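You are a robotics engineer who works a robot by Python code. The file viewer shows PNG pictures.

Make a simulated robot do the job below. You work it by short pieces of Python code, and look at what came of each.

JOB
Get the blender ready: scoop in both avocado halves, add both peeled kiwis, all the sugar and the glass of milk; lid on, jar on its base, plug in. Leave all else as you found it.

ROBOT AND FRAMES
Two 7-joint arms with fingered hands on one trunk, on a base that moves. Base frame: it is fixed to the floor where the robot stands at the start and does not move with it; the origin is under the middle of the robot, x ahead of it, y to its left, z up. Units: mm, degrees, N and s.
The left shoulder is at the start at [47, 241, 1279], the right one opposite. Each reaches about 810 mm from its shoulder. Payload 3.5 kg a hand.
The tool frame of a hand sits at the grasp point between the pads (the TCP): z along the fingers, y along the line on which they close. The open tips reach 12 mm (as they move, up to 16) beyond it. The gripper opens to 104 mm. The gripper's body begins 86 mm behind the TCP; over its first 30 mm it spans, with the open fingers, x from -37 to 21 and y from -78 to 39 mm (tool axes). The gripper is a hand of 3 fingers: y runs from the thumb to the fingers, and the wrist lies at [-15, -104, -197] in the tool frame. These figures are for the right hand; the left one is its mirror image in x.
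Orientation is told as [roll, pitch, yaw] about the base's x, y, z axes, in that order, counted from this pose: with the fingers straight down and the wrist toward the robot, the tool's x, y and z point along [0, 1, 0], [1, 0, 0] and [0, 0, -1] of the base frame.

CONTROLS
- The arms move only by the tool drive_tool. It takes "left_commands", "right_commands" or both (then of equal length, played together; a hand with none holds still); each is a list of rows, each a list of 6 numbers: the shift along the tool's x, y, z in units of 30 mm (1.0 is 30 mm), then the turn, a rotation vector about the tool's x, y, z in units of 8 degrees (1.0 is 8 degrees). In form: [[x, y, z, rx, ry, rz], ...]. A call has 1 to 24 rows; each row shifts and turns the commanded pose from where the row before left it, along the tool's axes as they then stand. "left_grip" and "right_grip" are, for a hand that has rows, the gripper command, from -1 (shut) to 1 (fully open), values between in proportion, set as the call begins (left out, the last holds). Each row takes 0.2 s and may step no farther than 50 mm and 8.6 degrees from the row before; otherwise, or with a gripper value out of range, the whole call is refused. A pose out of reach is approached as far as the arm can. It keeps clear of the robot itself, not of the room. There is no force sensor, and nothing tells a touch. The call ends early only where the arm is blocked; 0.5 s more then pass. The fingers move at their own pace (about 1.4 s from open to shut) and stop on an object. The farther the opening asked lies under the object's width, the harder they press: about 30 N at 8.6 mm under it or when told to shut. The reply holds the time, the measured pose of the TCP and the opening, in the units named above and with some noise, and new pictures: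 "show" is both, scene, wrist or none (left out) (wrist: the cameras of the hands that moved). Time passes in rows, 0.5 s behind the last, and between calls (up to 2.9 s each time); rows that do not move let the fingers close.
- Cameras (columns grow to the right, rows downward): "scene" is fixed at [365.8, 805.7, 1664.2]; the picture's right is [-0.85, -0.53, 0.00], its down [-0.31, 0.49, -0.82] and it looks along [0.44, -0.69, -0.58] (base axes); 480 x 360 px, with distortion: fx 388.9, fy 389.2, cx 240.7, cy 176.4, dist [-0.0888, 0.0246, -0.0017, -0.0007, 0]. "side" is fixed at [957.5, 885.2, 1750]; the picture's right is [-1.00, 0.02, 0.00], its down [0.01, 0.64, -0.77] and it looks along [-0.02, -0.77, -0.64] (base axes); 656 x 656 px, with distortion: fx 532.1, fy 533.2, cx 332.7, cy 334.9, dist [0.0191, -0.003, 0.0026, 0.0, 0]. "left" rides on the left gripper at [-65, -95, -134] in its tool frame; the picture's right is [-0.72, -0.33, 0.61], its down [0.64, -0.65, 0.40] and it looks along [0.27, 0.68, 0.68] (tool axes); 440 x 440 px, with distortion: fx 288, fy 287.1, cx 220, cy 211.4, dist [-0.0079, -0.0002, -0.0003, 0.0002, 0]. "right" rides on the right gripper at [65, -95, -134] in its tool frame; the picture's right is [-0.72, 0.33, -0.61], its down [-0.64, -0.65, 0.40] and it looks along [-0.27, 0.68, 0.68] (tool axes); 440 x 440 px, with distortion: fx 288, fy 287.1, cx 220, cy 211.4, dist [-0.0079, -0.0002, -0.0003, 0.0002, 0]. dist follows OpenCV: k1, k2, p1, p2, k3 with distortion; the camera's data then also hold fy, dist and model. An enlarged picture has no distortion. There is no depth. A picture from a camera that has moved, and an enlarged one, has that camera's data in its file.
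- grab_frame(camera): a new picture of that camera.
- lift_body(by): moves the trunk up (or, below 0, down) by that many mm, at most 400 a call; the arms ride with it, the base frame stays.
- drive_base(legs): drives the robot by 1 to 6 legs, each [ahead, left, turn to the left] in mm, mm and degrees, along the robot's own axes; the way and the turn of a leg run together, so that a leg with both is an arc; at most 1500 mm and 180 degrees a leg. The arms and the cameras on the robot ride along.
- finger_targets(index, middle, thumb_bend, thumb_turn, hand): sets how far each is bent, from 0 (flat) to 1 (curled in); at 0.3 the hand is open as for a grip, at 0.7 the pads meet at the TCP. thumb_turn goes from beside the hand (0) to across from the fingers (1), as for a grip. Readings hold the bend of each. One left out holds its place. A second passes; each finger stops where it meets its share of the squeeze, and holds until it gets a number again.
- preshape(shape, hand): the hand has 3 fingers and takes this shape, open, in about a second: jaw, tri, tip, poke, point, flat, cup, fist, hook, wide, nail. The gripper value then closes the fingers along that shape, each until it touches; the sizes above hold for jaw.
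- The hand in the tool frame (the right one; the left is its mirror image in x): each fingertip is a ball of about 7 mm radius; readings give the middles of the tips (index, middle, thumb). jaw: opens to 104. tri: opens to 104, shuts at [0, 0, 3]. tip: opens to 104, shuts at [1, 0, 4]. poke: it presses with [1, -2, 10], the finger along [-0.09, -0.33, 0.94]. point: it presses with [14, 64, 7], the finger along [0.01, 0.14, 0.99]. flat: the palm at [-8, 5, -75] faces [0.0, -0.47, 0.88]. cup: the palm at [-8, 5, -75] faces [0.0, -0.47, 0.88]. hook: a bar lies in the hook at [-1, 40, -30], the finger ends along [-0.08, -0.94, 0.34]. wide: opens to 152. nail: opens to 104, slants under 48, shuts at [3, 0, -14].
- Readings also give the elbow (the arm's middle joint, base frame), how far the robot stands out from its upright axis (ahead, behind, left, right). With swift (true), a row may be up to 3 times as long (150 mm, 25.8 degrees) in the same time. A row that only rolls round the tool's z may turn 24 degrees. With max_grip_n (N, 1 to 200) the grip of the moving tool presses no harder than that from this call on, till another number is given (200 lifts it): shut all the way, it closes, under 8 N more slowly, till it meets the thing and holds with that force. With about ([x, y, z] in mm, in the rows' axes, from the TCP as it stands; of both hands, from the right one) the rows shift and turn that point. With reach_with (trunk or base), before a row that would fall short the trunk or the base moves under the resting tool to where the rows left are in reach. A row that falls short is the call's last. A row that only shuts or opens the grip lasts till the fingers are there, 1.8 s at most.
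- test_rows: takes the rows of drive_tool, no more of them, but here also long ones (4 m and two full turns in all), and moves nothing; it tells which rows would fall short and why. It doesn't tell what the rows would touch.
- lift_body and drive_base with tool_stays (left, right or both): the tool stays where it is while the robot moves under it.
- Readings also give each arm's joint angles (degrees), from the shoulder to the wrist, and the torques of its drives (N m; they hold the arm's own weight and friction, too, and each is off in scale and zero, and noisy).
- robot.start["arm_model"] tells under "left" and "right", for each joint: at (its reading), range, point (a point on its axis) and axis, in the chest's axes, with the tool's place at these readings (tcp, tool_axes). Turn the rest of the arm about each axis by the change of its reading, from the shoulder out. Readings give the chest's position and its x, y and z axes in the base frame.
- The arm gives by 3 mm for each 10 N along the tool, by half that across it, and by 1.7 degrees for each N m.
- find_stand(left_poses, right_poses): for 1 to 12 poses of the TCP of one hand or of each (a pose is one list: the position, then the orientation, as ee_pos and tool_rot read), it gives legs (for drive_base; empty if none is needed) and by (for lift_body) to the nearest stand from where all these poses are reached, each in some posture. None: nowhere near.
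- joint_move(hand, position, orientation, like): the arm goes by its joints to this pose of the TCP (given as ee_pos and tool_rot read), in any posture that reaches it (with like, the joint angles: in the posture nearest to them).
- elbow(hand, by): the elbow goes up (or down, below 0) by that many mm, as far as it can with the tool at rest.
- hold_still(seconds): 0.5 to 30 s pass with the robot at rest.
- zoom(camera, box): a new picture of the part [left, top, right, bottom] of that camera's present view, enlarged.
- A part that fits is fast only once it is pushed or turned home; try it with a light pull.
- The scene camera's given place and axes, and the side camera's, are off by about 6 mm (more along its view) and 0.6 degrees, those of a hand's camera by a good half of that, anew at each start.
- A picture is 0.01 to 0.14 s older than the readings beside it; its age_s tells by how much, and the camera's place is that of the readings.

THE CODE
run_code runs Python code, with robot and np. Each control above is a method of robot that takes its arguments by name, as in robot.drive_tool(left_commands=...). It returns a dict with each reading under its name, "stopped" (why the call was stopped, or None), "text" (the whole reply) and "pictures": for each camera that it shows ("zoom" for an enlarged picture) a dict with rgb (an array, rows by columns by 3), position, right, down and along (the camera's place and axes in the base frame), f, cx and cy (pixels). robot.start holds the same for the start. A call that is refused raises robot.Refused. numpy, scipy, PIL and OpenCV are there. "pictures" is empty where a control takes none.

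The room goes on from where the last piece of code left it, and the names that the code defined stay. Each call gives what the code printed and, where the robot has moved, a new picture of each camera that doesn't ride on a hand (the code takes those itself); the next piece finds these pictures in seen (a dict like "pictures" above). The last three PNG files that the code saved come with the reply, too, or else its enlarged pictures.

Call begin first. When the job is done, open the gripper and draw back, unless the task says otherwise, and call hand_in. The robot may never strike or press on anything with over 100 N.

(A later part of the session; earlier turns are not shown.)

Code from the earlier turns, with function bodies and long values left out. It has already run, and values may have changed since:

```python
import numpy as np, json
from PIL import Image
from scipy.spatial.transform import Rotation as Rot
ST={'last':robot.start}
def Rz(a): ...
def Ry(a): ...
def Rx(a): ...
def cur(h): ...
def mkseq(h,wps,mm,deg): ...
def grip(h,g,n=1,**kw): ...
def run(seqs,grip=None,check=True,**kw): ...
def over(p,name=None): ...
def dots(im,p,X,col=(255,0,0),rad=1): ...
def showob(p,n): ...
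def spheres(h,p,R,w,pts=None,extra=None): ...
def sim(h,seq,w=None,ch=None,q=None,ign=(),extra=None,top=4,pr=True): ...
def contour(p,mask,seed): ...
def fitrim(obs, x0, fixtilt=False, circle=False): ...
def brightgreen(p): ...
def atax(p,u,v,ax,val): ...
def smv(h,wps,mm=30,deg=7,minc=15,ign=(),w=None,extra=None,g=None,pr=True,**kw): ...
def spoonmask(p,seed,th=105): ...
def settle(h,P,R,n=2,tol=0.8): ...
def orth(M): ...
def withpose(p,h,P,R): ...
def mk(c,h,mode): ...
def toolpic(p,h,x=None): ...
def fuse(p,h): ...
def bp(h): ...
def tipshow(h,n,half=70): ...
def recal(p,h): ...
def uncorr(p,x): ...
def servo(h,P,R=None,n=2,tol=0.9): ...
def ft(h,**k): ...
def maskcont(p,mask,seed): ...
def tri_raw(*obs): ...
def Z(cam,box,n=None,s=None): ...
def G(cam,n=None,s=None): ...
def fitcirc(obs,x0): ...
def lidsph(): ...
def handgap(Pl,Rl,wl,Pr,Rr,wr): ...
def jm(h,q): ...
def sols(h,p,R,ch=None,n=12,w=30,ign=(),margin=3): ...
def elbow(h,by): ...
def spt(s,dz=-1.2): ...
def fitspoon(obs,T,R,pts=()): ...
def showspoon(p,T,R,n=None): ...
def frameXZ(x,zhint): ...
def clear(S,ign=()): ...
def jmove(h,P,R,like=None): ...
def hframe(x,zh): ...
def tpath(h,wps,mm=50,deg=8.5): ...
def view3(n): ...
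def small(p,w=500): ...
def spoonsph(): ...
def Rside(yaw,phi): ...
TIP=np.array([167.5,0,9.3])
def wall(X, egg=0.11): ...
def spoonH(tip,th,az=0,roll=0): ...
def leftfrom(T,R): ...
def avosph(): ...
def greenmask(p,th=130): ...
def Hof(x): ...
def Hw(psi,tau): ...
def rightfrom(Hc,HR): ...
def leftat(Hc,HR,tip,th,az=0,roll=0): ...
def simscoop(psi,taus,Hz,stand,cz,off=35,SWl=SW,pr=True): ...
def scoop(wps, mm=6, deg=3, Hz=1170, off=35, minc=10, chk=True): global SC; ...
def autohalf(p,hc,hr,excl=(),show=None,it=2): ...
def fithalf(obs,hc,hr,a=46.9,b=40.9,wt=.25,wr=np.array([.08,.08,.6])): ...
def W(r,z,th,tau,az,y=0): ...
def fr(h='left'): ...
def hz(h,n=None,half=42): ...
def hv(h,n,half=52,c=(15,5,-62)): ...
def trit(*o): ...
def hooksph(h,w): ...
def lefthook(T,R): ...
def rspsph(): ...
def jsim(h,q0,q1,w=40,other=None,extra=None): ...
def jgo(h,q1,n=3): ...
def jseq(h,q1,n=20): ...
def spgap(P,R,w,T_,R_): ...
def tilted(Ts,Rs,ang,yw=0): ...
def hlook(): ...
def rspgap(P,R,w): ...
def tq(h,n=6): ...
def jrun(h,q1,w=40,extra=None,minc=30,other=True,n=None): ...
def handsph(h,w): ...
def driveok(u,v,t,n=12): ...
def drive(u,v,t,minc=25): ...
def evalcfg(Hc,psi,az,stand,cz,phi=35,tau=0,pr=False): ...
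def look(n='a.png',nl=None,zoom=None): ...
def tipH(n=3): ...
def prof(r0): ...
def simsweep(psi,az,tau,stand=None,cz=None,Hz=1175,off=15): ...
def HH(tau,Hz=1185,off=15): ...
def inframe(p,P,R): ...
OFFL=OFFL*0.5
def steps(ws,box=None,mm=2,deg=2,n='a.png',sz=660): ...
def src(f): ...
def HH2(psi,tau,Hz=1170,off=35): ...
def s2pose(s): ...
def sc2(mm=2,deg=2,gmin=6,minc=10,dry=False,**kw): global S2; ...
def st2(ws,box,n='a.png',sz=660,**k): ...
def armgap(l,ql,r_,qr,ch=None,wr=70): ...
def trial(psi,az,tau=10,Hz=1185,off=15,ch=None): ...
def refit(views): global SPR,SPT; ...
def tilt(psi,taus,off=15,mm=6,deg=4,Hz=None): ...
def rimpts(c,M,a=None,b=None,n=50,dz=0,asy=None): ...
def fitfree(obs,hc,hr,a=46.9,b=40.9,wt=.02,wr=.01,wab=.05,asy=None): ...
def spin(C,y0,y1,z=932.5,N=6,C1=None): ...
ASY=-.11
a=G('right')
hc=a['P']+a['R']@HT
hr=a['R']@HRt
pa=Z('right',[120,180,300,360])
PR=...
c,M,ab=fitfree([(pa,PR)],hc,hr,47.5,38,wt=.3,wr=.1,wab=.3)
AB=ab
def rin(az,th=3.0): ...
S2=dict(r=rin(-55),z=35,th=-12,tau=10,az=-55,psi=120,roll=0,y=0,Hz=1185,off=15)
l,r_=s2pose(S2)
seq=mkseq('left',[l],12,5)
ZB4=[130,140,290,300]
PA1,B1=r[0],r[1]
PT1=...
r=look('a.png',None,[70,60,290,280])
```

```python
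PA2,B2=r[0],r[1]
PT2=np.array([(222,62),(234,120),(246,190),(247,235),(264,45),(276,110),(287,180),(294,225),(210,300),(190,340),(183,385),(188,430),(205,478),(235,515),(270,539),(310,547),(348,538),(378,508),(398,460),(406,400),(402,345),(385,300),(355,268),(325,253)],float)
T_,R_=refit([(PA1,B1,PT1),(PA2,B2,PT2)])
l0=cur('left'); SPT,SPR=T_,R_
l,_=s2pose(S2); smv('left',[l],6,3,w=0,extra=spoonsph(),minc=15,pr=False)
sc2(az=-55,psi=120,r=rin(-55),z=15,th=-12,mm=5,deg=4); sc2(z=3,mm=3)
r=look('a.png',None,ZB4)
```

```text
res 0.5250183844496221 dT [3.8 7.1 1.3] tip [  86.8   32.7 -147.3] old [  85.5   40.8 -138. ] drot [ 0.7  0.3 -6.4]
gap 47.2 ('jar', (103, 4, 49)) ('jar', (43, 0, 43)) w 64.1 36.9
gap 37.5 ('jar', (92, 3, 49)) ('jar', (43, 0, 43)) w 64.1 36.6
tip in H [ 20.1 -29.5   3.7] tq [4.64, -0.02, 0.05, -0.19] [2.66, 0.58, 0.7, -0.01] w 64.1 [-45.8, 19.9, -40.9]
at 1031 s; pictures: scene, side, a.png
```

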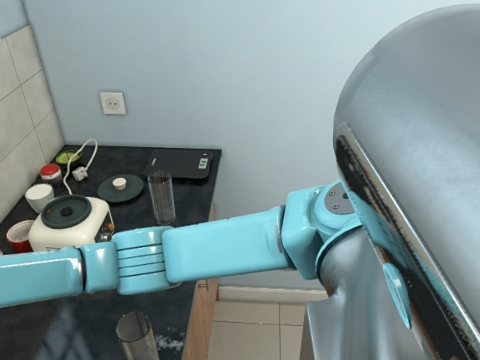

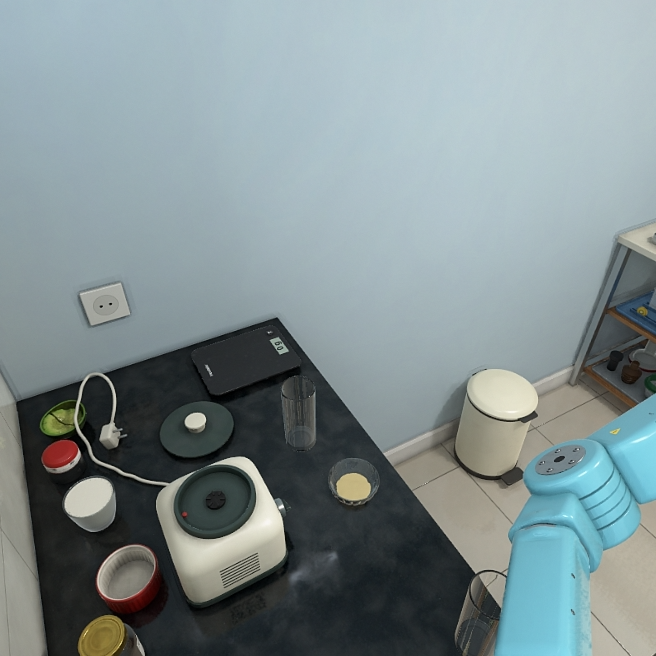

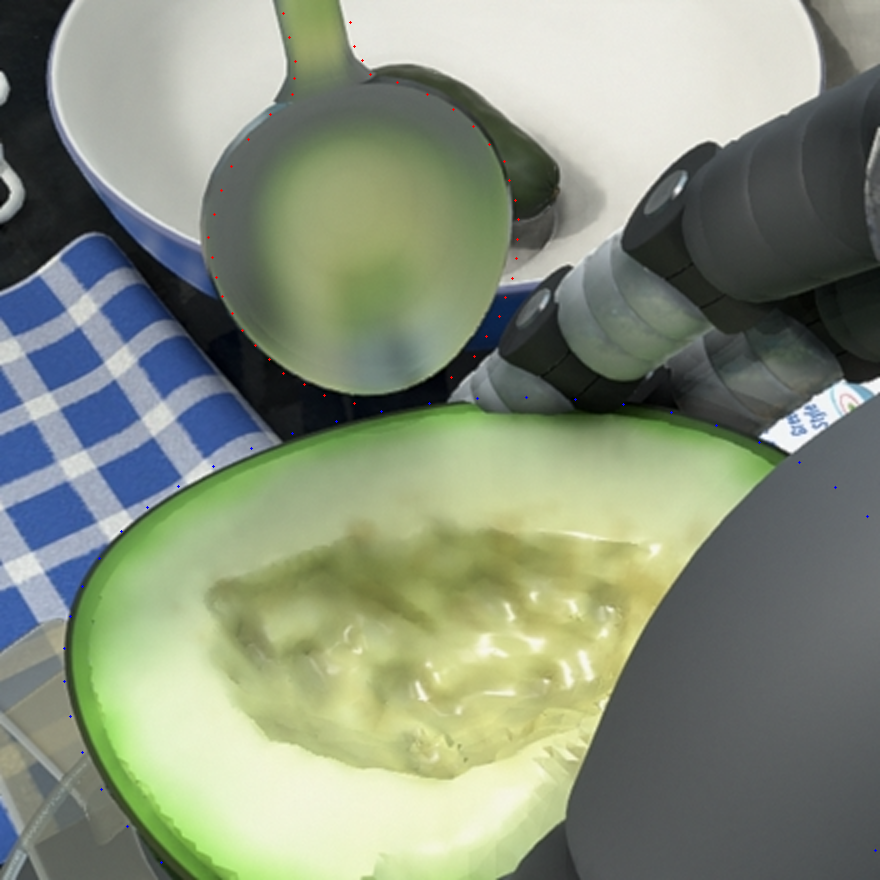

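```python
ZB5=[160,160,270,270]
r=st2([dict(z=-2),dict(z=-7)],ZB5)
```

```text
gap 33.7 ('jar', (87, 2, 49)) ('jar', (43, 0, 43)) w 64.1 37.0
tip in H [ 18.7 -28.5  -0.3] tq [4.63, -0.02, -0.1, -0.25] [2.38, 0.57, 0.69, 0.04] w 64.1 [-45.9, 19.8, -40.0]
gap 30.2 ('jar', (82, 2, 49)) ('jar', (43, 0, 43)) w 64.4 37.4
tip in H [ 19.2 -28.   -2.9] tq [4.04, -0.08, -0.25, -0.23] [2.86, 0.87, 0.79, 0.04] w 64.4 [-46.0, 19.9, -41.3]
at 1032 s; pictures: scene, side, a.png
```

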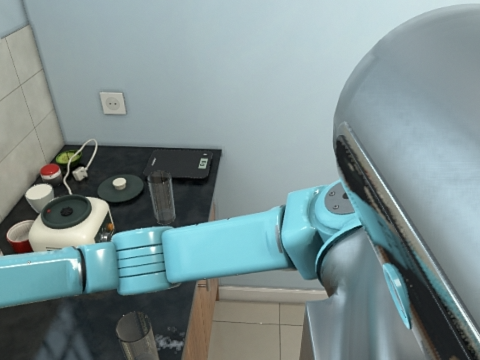

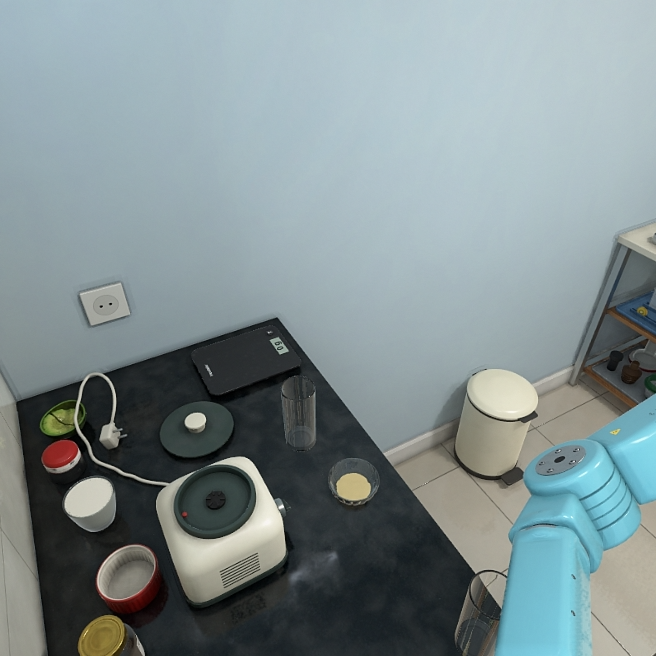

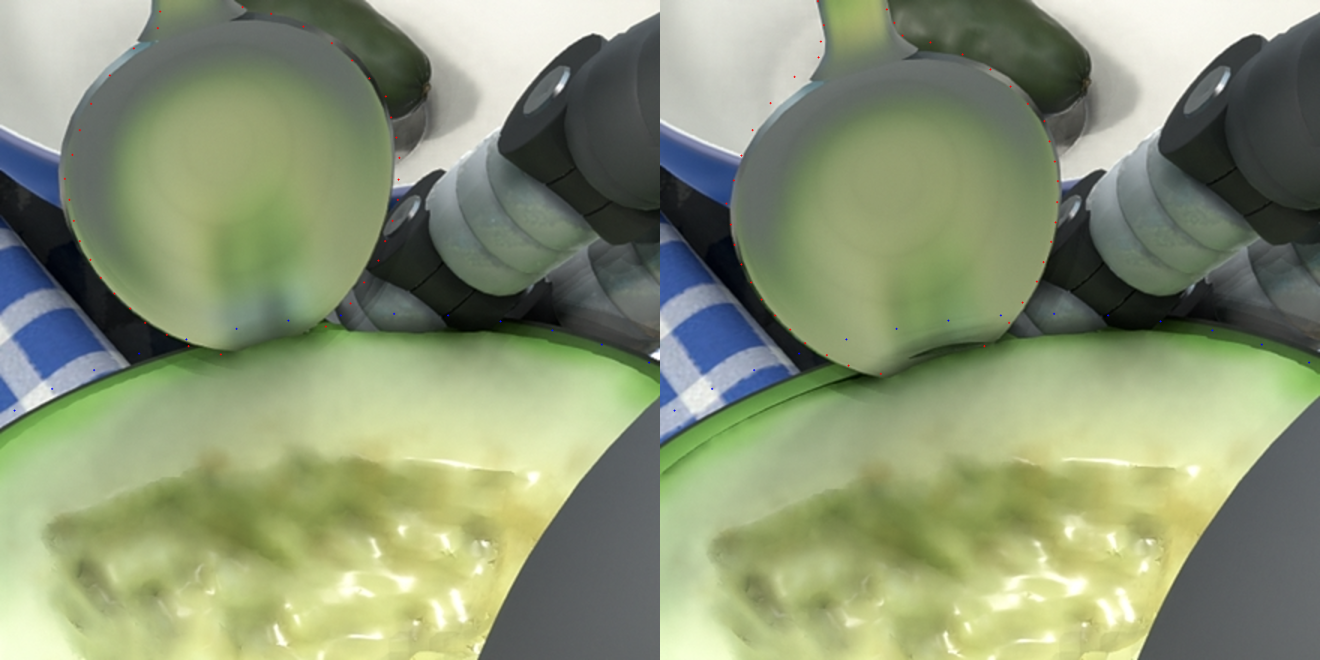

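```python
ZB2=[110,130,320,340]
r=st2([dict(z=-14,r=35.5),dict(z=-21,r=32,th=-9)],ZB2)
```

```text
dev left [-0.8 -2.5  1.7] 0.5
  dev right [ 1.8 -0.3 -3.7] 0.4
gap 25.1 ('jar', (75, 3, 49)) ('jar', (43, 0, 43)) w 64.4 37.4
tip in H [ 18.4 -27.2  -8.3] tq [2.7, -0.1, -0.38, -0.15] [3.53, 1.33, 1.09, 0.1] w 64.4 [-46.0, 19.9, -41.3]
  dev right [ 1.8 -0.3 -3.4] 0.4
gap 21.4 ('jar', (68, 3, 49)) ('jar', (43, 0, 43)) w 63.3 37.0
tip in H [ 17.6 -25.9 -14.7] tq [2.4, 0.07, -0.22, -0.16] [4.1, 1.47, 1.33, 0.06] w 63.3 [-46.8, 20.0, -40.0]
at 1035 s; pictures: scene, side, a.png
```

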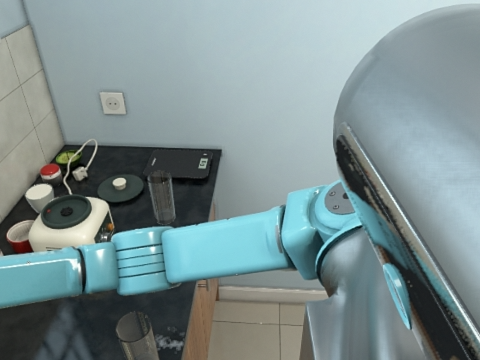

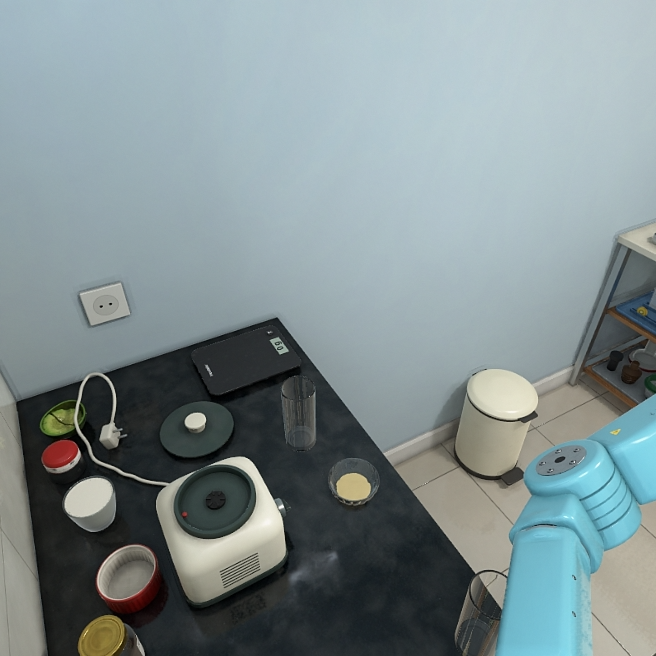

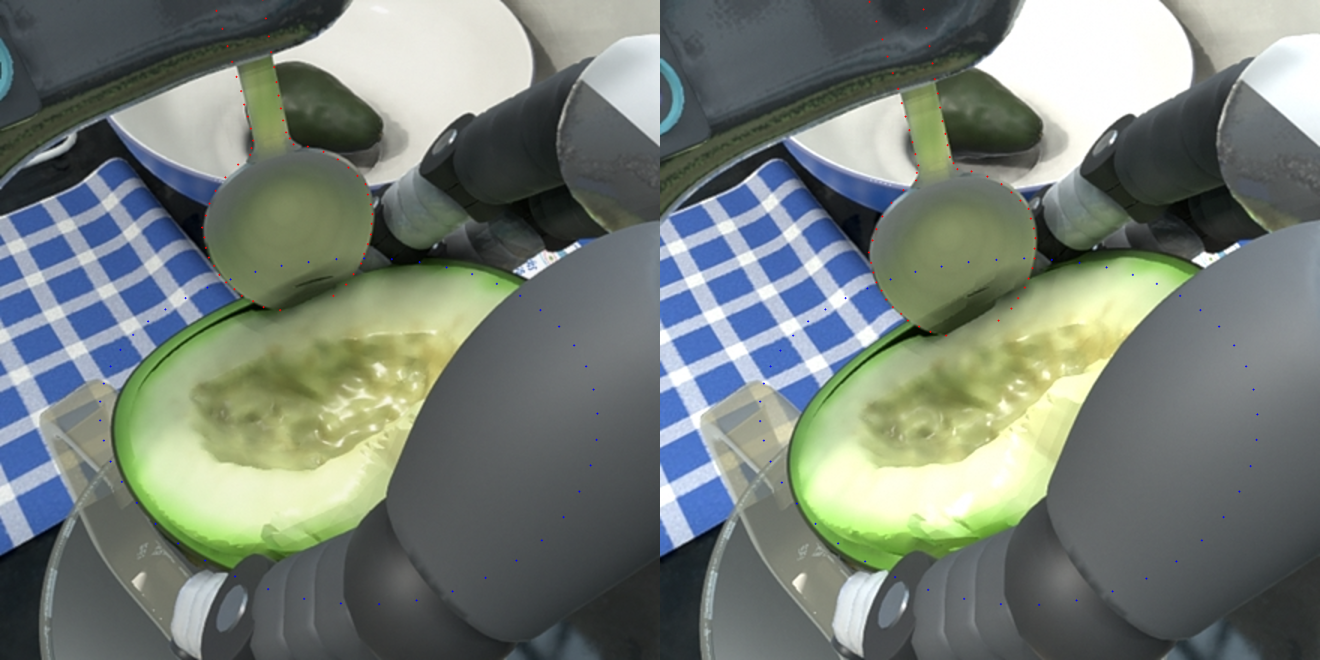

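```python
r=look('a.png',None,[130,180,310,360]); fr('right')
```

```text
tip in H [ 17.6 -25.7 -14.9] tq [2.4, 0.07, -0.22, -0.16] [4.1, 1.47, 1.33, 0.06] w 63.3 [-46.8, 20.0, -40.0]
63.3 [[5.1, 40.2, 3.7], [-11.7, 39.0, 3.6], [-0.3, -38.7, 3.2]] [0.44, 0.45, 0.46, 1.0]
at 1035 s; pictures: a.png
```

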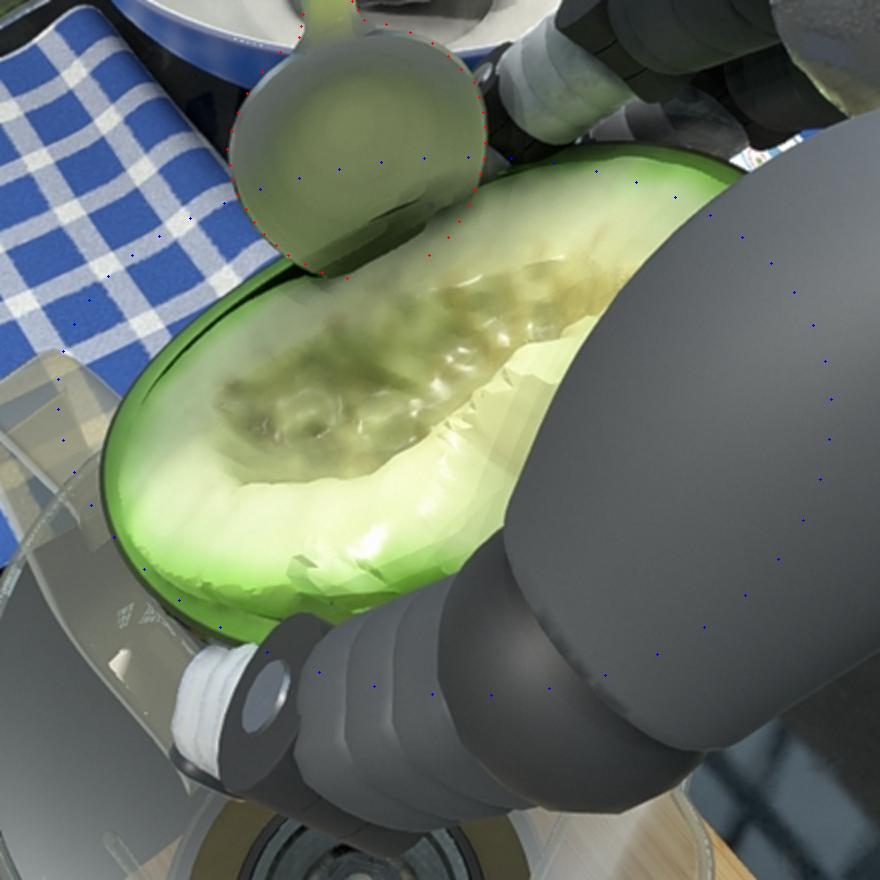

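```python
grip('right',-1,2,max_grip_n=13)
r=look('t.png',None,[130,180,310,360]); fr('right')
pa,b,T,R,hc,hr=r
PR=np.array([(275,257),(235,287),(190,322),(150,362),(118,408),(102,460),(104,515),(122,560),(155,598),(195,628),(235,645),(495,178),(550,155),(610,143),(670,144),(720,157),(745,170)],float)
c,M,ab=fitfree([(pa,PR)],hc,hr@Ry(20),*AB,wt=.25,wr=.02,wab=.5)
print(hr.T@(c-hc),np.degrees(Rot.from_matrix(hr.T@M).as_rotvec()),'tip in new H',M.T@(T+R@TIP-c),'spoon axes',(M.T@R).round(2))
im=over(pa); dots(im,pa,rimpts(c,M,*ab),(255,0,0),2); Image.fromarray(im).save('a.png')
a=G('right'); print('fingers in H',[(M.T@(a['P']+a['R']@np.array(t)-c)).round() for t in ST['last']['right_fingertips']])
```

```text
dev right [ 1.9 -0.1 -3.2] 0.2
tip in H [ 17.3 -25.5 -15.1] tq [2.84, -0.03, -0.26, -0.17] [3.73, 1.25, 1.11, 0.05] w 62.4 [-47.5, 20.1, -41.4]
62.4 [[7.1, 40.3, 3.9], [-11.0, 37.7, 3.4], [0.1, -37.7, 2.5]] [0.44, 0.46, 0.47, 1.0]
c [ 307.2 1158.2 1183. ] head 124.5 n [-0.2  0.4  0.9] ab 48.7 38.9 dx [-1.3  0.3  0.6  0.6 -0.9  4. ] rms 0.45
[-1.   0.3  1. ] [ 1.3 19.1  3.9] tip in new H [ 20.6 -27.5  -8.9] spoon axes [[ 0.4 -0.8 -0.4]
 [-0.2 -0.5  0.8]
 [-0.9 -0.3 -0.3]]
fingers in H [array([ 13., -38.,  -0.]), array([  6., -36., -17.]), array([11., 40., -7.])]
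at 1036 s; pictures: scene, side, t.png, a.png
```

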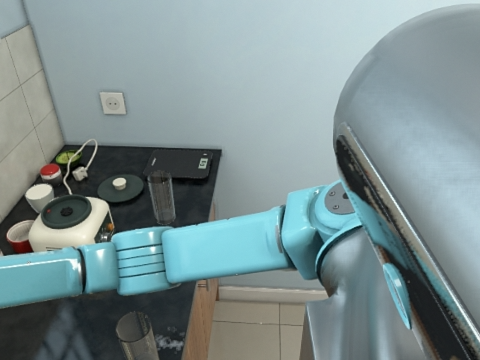

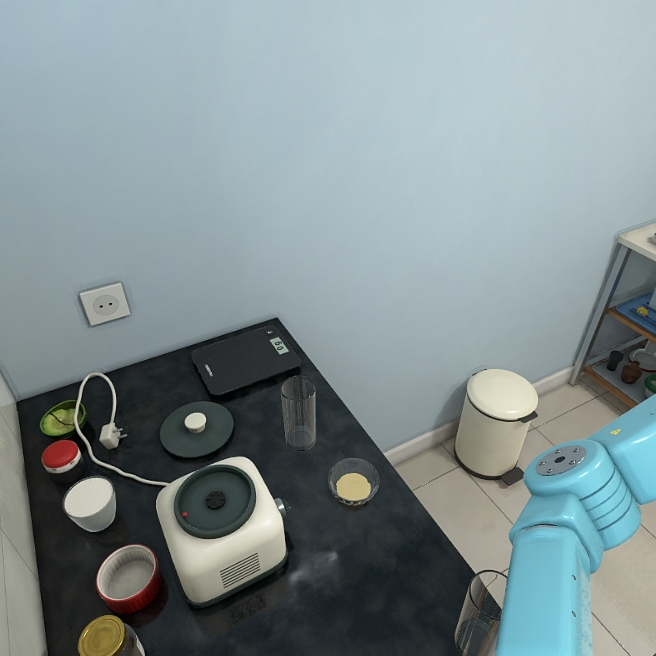

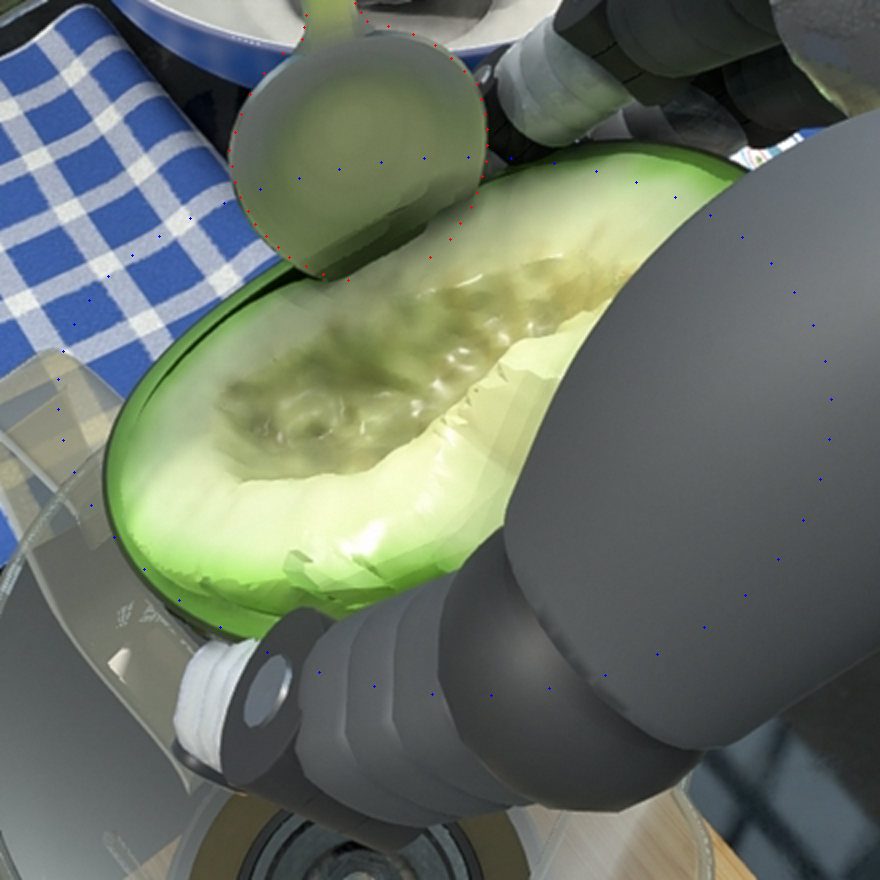

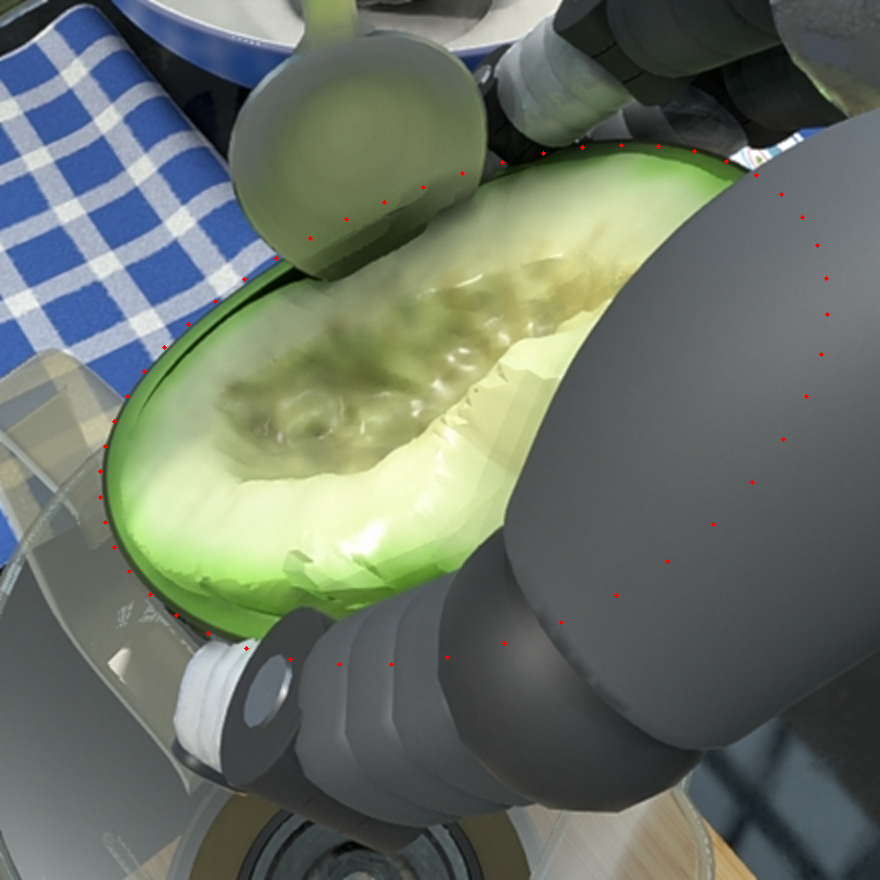

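```python
HT=a['R'].T@(c-a['P']); HRt=a['R'].T@M; AB=(48.3,38.5)
def s2pose(s):
    Hc,HR=HH2(s['psi'],s['tau'],s['Hz'],s['off']); tip=Rz(s['az'])@[s['r'],s['y'],s['z']]
    _,R=spoonH(tip,s['th'],s['az'],0); R=R@Rz(s.get('lean',0))@Rx(s['roll']); T=tip-R@TIP
    P,Rl=leftfrom(Hc+HR@T,HR@R); return (P+OFFL,Rl),rightfrom(Hc,HR)
from scipy.spatial.transform import Slerp
def sl(A,B,t): return A@Rot.from_rotvec(Rot.from_matrix(A.T@B).as_rotvec()*t).as_matrix()
def goS(n=None,mm=2,deg=2,dry=False,gmin=6,minc=10,**kw):
    global S2
    s1=dict(S2); s1.update(kw); l1,r1=s2pose(s1); l0,r0=cur('left'),cur('right')
    tp=SPT+SPR@TIP
    def relp(l,r): return r[1].T@(l[0]+l[1]@tp-r[0]), r[1].T@l[1]
    (a0,A0),(a1,A1)=relp(l0,r0),relp(l1,r1)
    ang=lambda A,B:np.degrees(np.linalg.norm(Rot.from_matrix(A.T@B).as_rotvec()))
    n=n or int(max(1,np.ceil(np.linalg.norm(a1-a0)/mm),np.ceil(ang(A0,A1)/deg),np.ceil(ang(r0[1],r1[1])/(1.5*deg)),np.ceil(np.linalg.norm(r1[0]-r0[0])/(2*mm))))
    L=[];Rq=[]
    for i in range(1,n+1):
        t=i/n; Rr=sl(r0[1],r1[1],t); Pr=r0[0]+(r1[0]-r0[0])*t; Rl=Rr@sl(A0,A1,t); L.append((Pr+Rr@(a0+(a1-a0)*t)-Rl@tp,Rl)); Rq.append((Pr,Rr))
    g=min(handgap(*l,0,*r_,68)[0] for l,r_ in zip(L,Rq))
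    e1,b1,_=sim('left',L,w=0,extra=spoonsph(),pr=False); e2,b2,_=sim('right',Rq,w=68,extra=avosph(),pr=False)
    bad=g<gmin or b1[0][1][0]<minc or b2[0][1][0]<minc or max(e1,e2)>2
    if dry or bad:
        print('n',n,'gap',g,b1[:2],b2[:1],round(e1,1),round(e2,1))
        if dry: return
        raise RuntimeError('close')
    run({'left':L,'right':Rq}); S2=s1; print('gap',g,b1[0],b2[0],'w',ST['last']['right_gripper_width'],ST['last']['right_fingertips'][2][1])
def st3(ws,box,n='a.png',sz=660,**k):
    ims=[]
    for w_ in ws:
        goS(**w_,**k); r=look('t.png',None,box); ims.append(small(np.asarray(Image.open('t.png')),sz))
    import os; os.remove('t.png')
    Image.fromarray(np.hstack(ims)).save(n); return r
S2['lean']=0
for psi,tau in ((124,25),(124,15),(115,15),(115,5)):
    print(psi,tau)
    for w_ in (dict(az=-62,r=32.5,z=-17,th=-8,lean=18),dict(az=-72,r=22,z=-29,th=10,lean=20),dict(az=-72,r=8,z=-33,th=28,lean=18),dict(az=-70,r=-6,z=-31,th=45,lean=15),dict(az=-65,r=-14,z=-15,th=60,lean=15)):
        goS(dry=True,psi=psi,tau=tau,**w_)
```

```text
124 25
n 18 gap 23.7 [('jhandle', (18, 17, 38)), ('jar', (23, 17, 38))] [('jar', (41, 15, 43))] 72.9 0.0
n 25 gap 23.0 [('jhandle', (-7, 24, 38)), ('jar', (9, 24, 38))] [('jar', (41, 21, 43))] 38.7 0.0
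n 30 gap 22.9 [('jhandle', (1, 29, 38)), ('jar', (7, 29, 38))] [('jar', (41, 26, 43))] 12.6 0.0
n 36 gap 21.4 [('jar', (9, 35, 38)), ('jhandle', (13, 34, 38))] [('jar', (41, 31, 43))] 0.3 0.0
n 43 gap 23.2 [('jar', (17, 42, 38)), ('jhandle', (31, 42, 37))] [('jar', (41, 37, 43))] 9.8 0.0
124 15
n 18 gap 23.7 [('jhandle', (36, 17, 38)), ('jar', (42, 17, 38))] [('jar', (40, 15, 43))] 42.4 0.0
n 25 gap 23.0 [('jhandle', (10, 24, 38)), ('jar', (27, 24, 38))] [('jar', (40, 21, 43))] 15.6 0.0
n 30 gap 22.9 [('jhandle', (15, 29, 38)), ('jar', (24, 29, 38))] [('jar', (40, 26, 43))] 0.3 0.0
n 36 gap 21.4 [('jar', (26, 35, 38)), ('jhandle', (26, 35, 38))] [('jar', (40, 31, 43))] 0.2 0.0
n 43 gap 23.2 [('jar', (34, 42, 38)), ('jhandle', (45, 42, 50))] [('jar', (40, 37, 43))] 12.0 0.0
115 15
n 18 gap 23.7 [('jhandle', (25, 17, 38)), ('jar', (42, 17, 38))] [('jar', (40, 15, 43))] 21.5 0.0
n 25 gap 23.0 [('jhandle', (-1, 24, 38)), ('jar', (27, 24, 38))] [('jar', (40, 21, 43))] 0.3 0.0
n 30 gap 22.9 [('jhandle', (3, 29, 38)), ('jar', (24, 29, 38))] [('jar', (40, 26, 43))] 0.3 0.0
n 36 gap 21.5 [('jhandle', (13, 35, 38)), ('jar', (26, 35, 38))] [('jar', (40, 31, 43))] 0.2 0.0
n 43 gap 23.2 [('jar', (34, 42, 38)), ('jhandle', (34, 41, 38))] [('jar', (40, 37, 43))] 0.1 0.0
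115 5
n 18 gap 23.7 [('jhandle', (48, 17, 38)), ('jar', (62, 17, 38))] [('jar', (40, 17, 43))] 0.3 0.1
n 25 gap 23.0 [('jhandle', (23, 24, 38)), ('jar', (47, 24, 38))] [('jar', (40, 24, 43))] 0.2 0.1
n 30 gap 22.9 [('jhandle', (25, 29, 38)), ('jar', (44, 29, 38))] [('jar', (40, 29, 43))] 0.1 0.0
n 36 gap 21.6 [('jhandle', (33, 35, 38)), ('jar', (45, 35, 38))] [('jar', (40, 35, 43))] 0.1 0.0
n 43 gap 23.2 [('jhandle', (52, 42, 38)), ('jar', (53, 42, 38))] [('jar', (40, 42, 43))] 0.3 0.0
at 1036 s; pictures: none, as the robot has not moved
```

```python
r=st3([dict(psi=115,tau=5,az=-60,r=33,z=-15,th=-8,lean=18),dict(az=-67,r=29.5,z=-22,th=-4,lean=20)],ZB2)
```

```text
gap 23.8 ('jhandle', (52, 17, 38)) ('jar', (40, 17, 43)) w 61.7 -37.9
tip in H [ 16.2 -28.3 -11.1] tq [3.13, 0.06, -0.09, -0.06] [5.38, 1.77, 1.08, 0.07] w 61.7 [-45.9, 20.0, -39.7]
gap 51.7 ('jhandle', (34, 4, 38)) ('jar', (40, 4, 43)) w 61.7 -37.9
tip in H [ 13.1 -28.6 -16. ] tq [2.95, -0.07, -0.28, 0.15] [5.76, 2.13, 1.1, 0.14] w 61.7 [-45.9, 19.1, -38.9]
at 1041 s; pictures: scene, side, a.png
```

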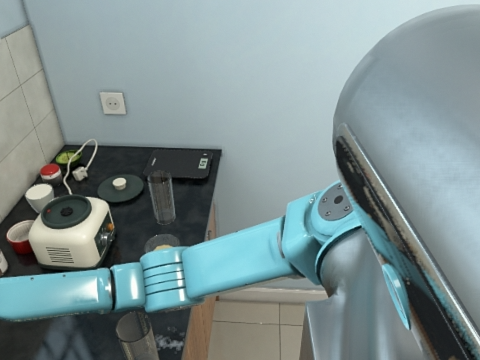

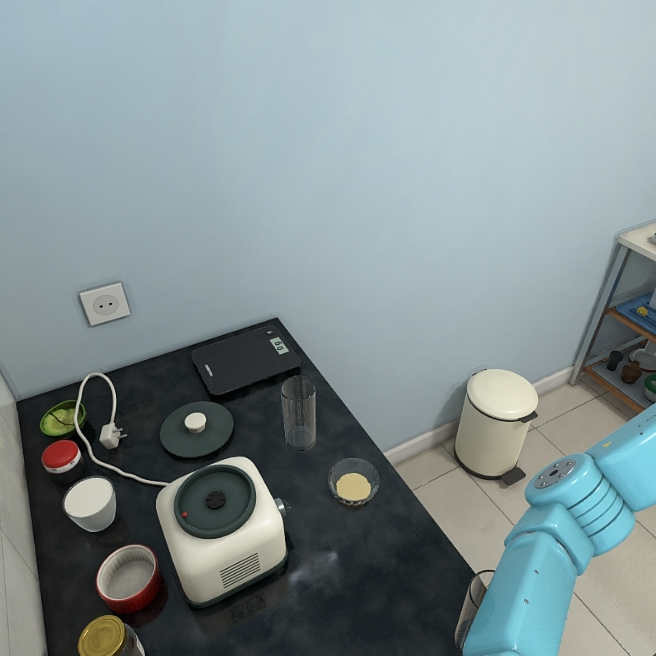

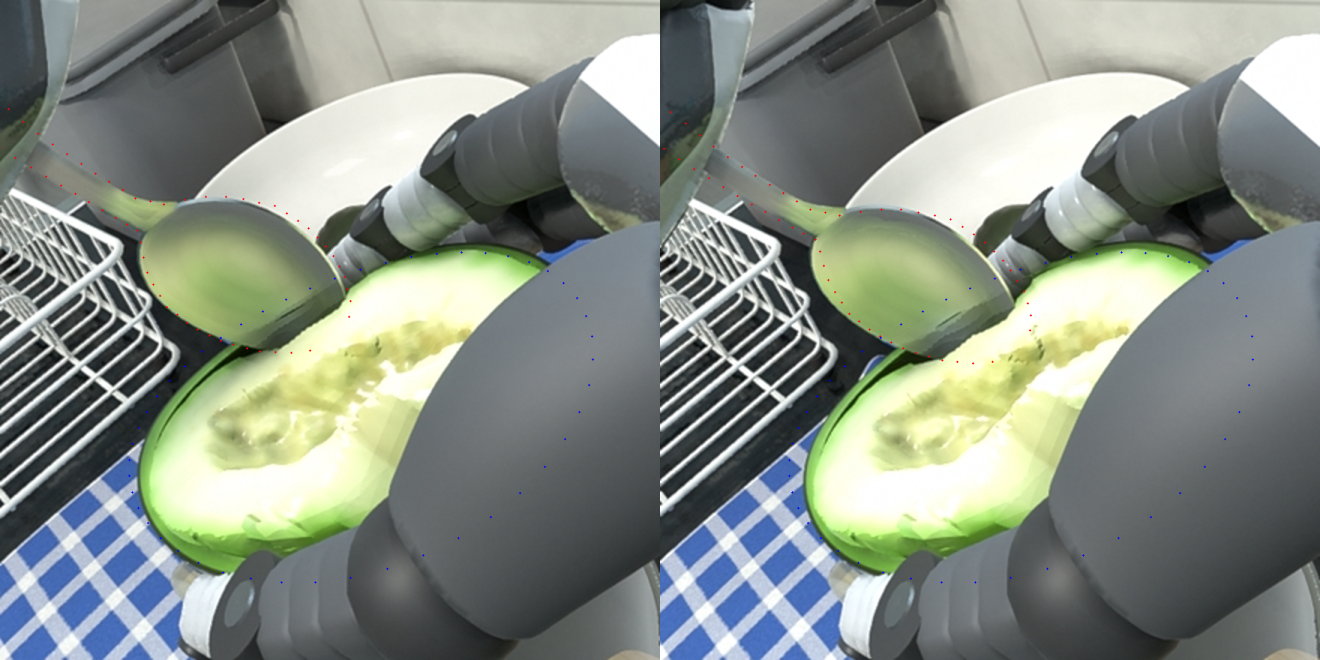

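```python
r=st3([dict(az=-72,r=23,z=-29,th=7),dict(az=-72,r=14,z=-34,th=19,lean=18)],ZB2)
```

```text
dev left [0.6 0.3 3.6] 1.0
  dev right [ 0.8 -1.8 -2.4] 0.3
gap 43.3 ('jhandle', (23, 6, 38)) ('jar', (40, 6, 43)) w 61.7 -37.9
tip in H [  9.8 -23.8 -21.8] tq [2.47, -0.23, -0.38, 0.08] [6.6, 2.53, 1.1, 0.08] w 61.7 [-47.4, 18.8, -39.1]
gap 34.4 ('jhandle', (23, 0, 38)) ('jar', (40, 6, 43)) w 61.5 -37.9
tip in H [  3.2 -12.9 -31.7] tq [4.68, 0.03, 0.21, -0.09] [4.37, 1.23, 0.82, -0.03] w 61.5 [-44.1, 18.4, -41.3]
at 1045 s; pictures: scene, side, a.png
```

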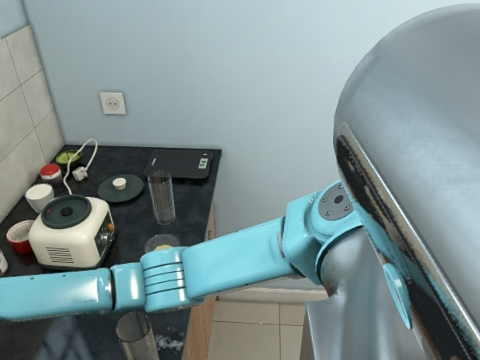

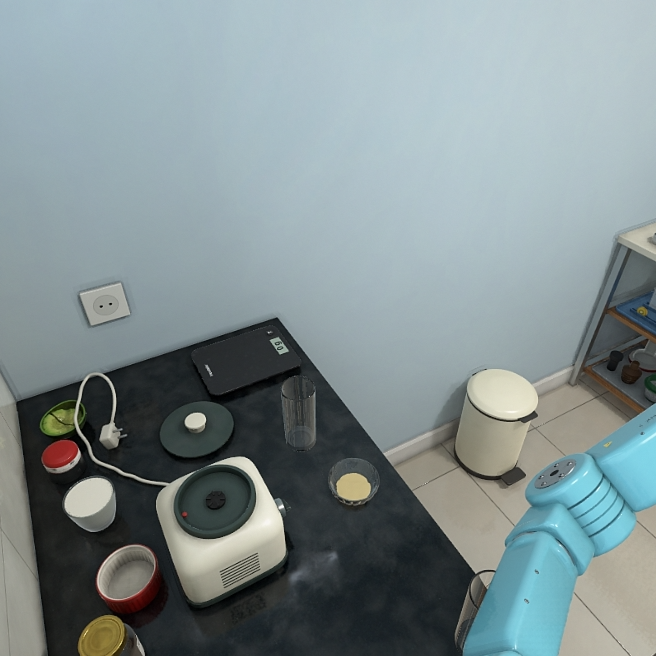

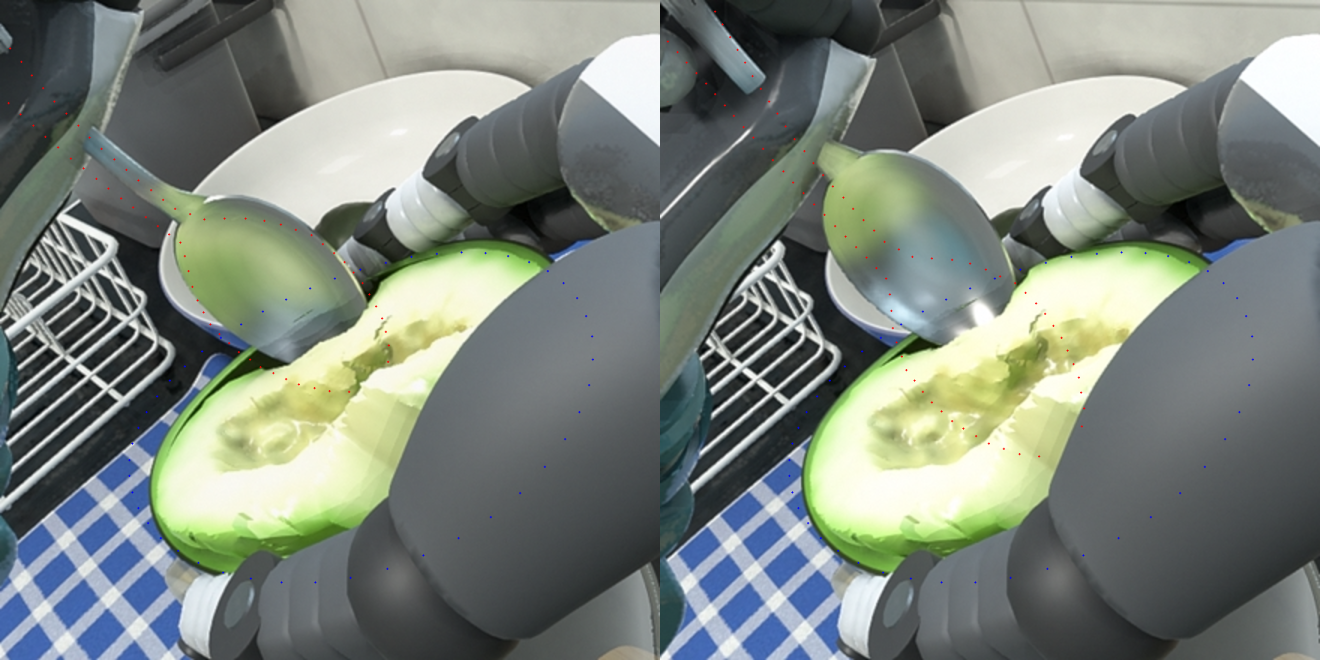

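```python
r=look('a.png',None,[20,30,290,300]); fr('left'); pl=Z('left',[160,100,360,300]); showspoon(pl,r[2],r[3],'b.png')
```

```text
tip in H [  3.2 -12.9 -31.7] tq [4.68, 0.03, 0.21, -0.09] [4.37, 1.23, 0.82, -0.03] w 61.5 [-44.1, 18.4, -41.3]
34.8 [[-7.7, -1.9, -68.3], [10.1, -4.7, -70.3], [-44.1, 18.4, -41.3]] [1.0, 1.0, 0.98, 0.4]
at 1045 s; pictures: a.png, b.png
```

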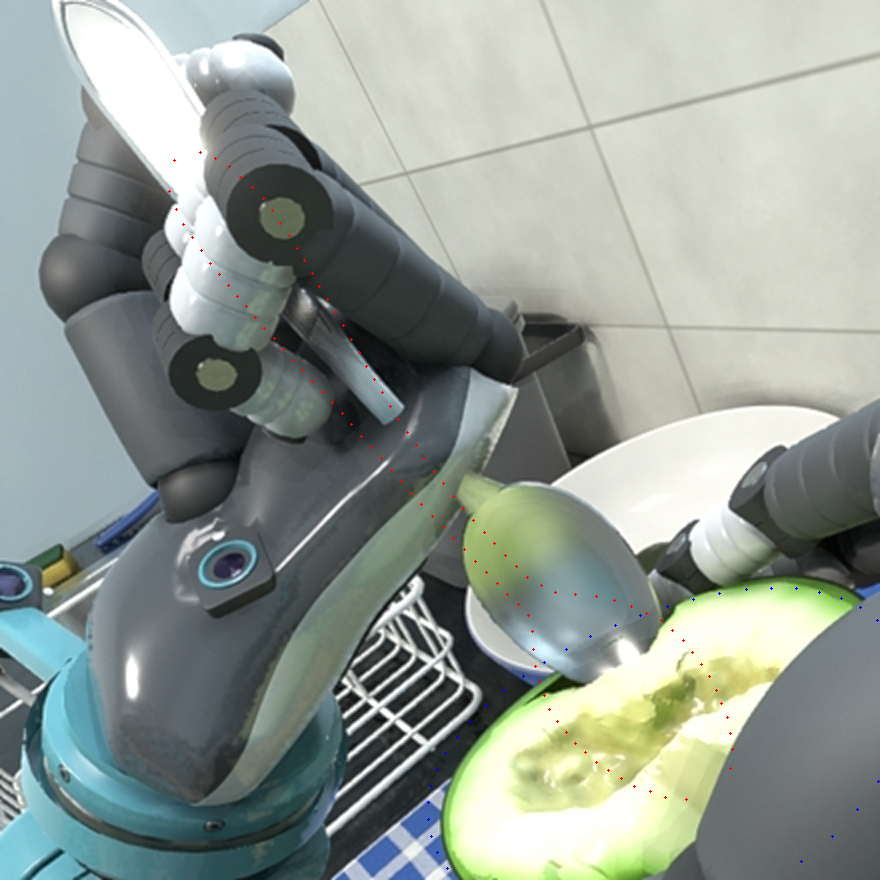

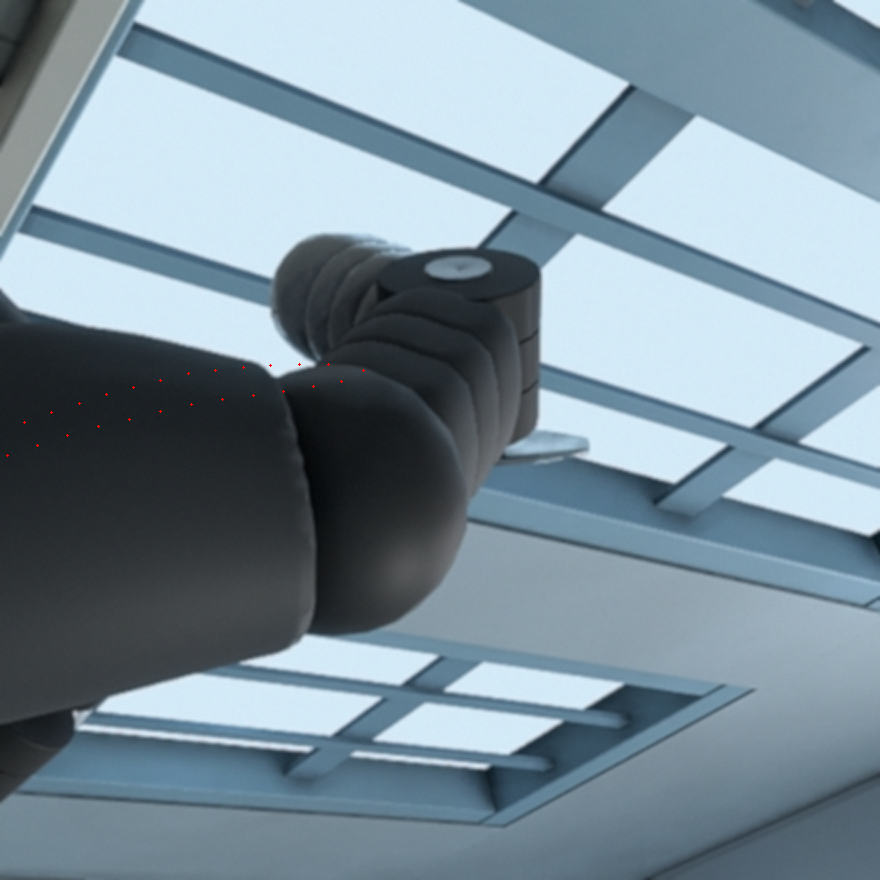

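```python
P,R=cur('left'); ax=(R@SPR)[:,0]
run({'left':mkseq('left',[(P-ax*12+[0,0,4],R),(P-ax*25+[0,0,12],R)],3,3)})
r=look('a.png',None,[20,10,310,300]); fr('left'); fr('right')
```

```text
tip in H [ 11.3 -17.6  -0.3] tq [4.98, 0.18, 0.46, -0.17] [3.34, 0.76, 0.59, -0.01] w 61.5 [-44.1, 18.4, -41.3]
34.8 [[-7.7, -1.9, -68.3], [10.1, -4.7, -70.3], [-44.1, 18.4, -41.3]] [1.0, 1.0, 0.96, 0.4]
61.5 [[5.3, 38.8, 4.5], [-10.8, 36.5, 4.1], [-1.2, -37.9, 3.2]] [0.45, 0.47, 0.46, 1.0]
at 1048 s; pictures: scene, side, a.png
```

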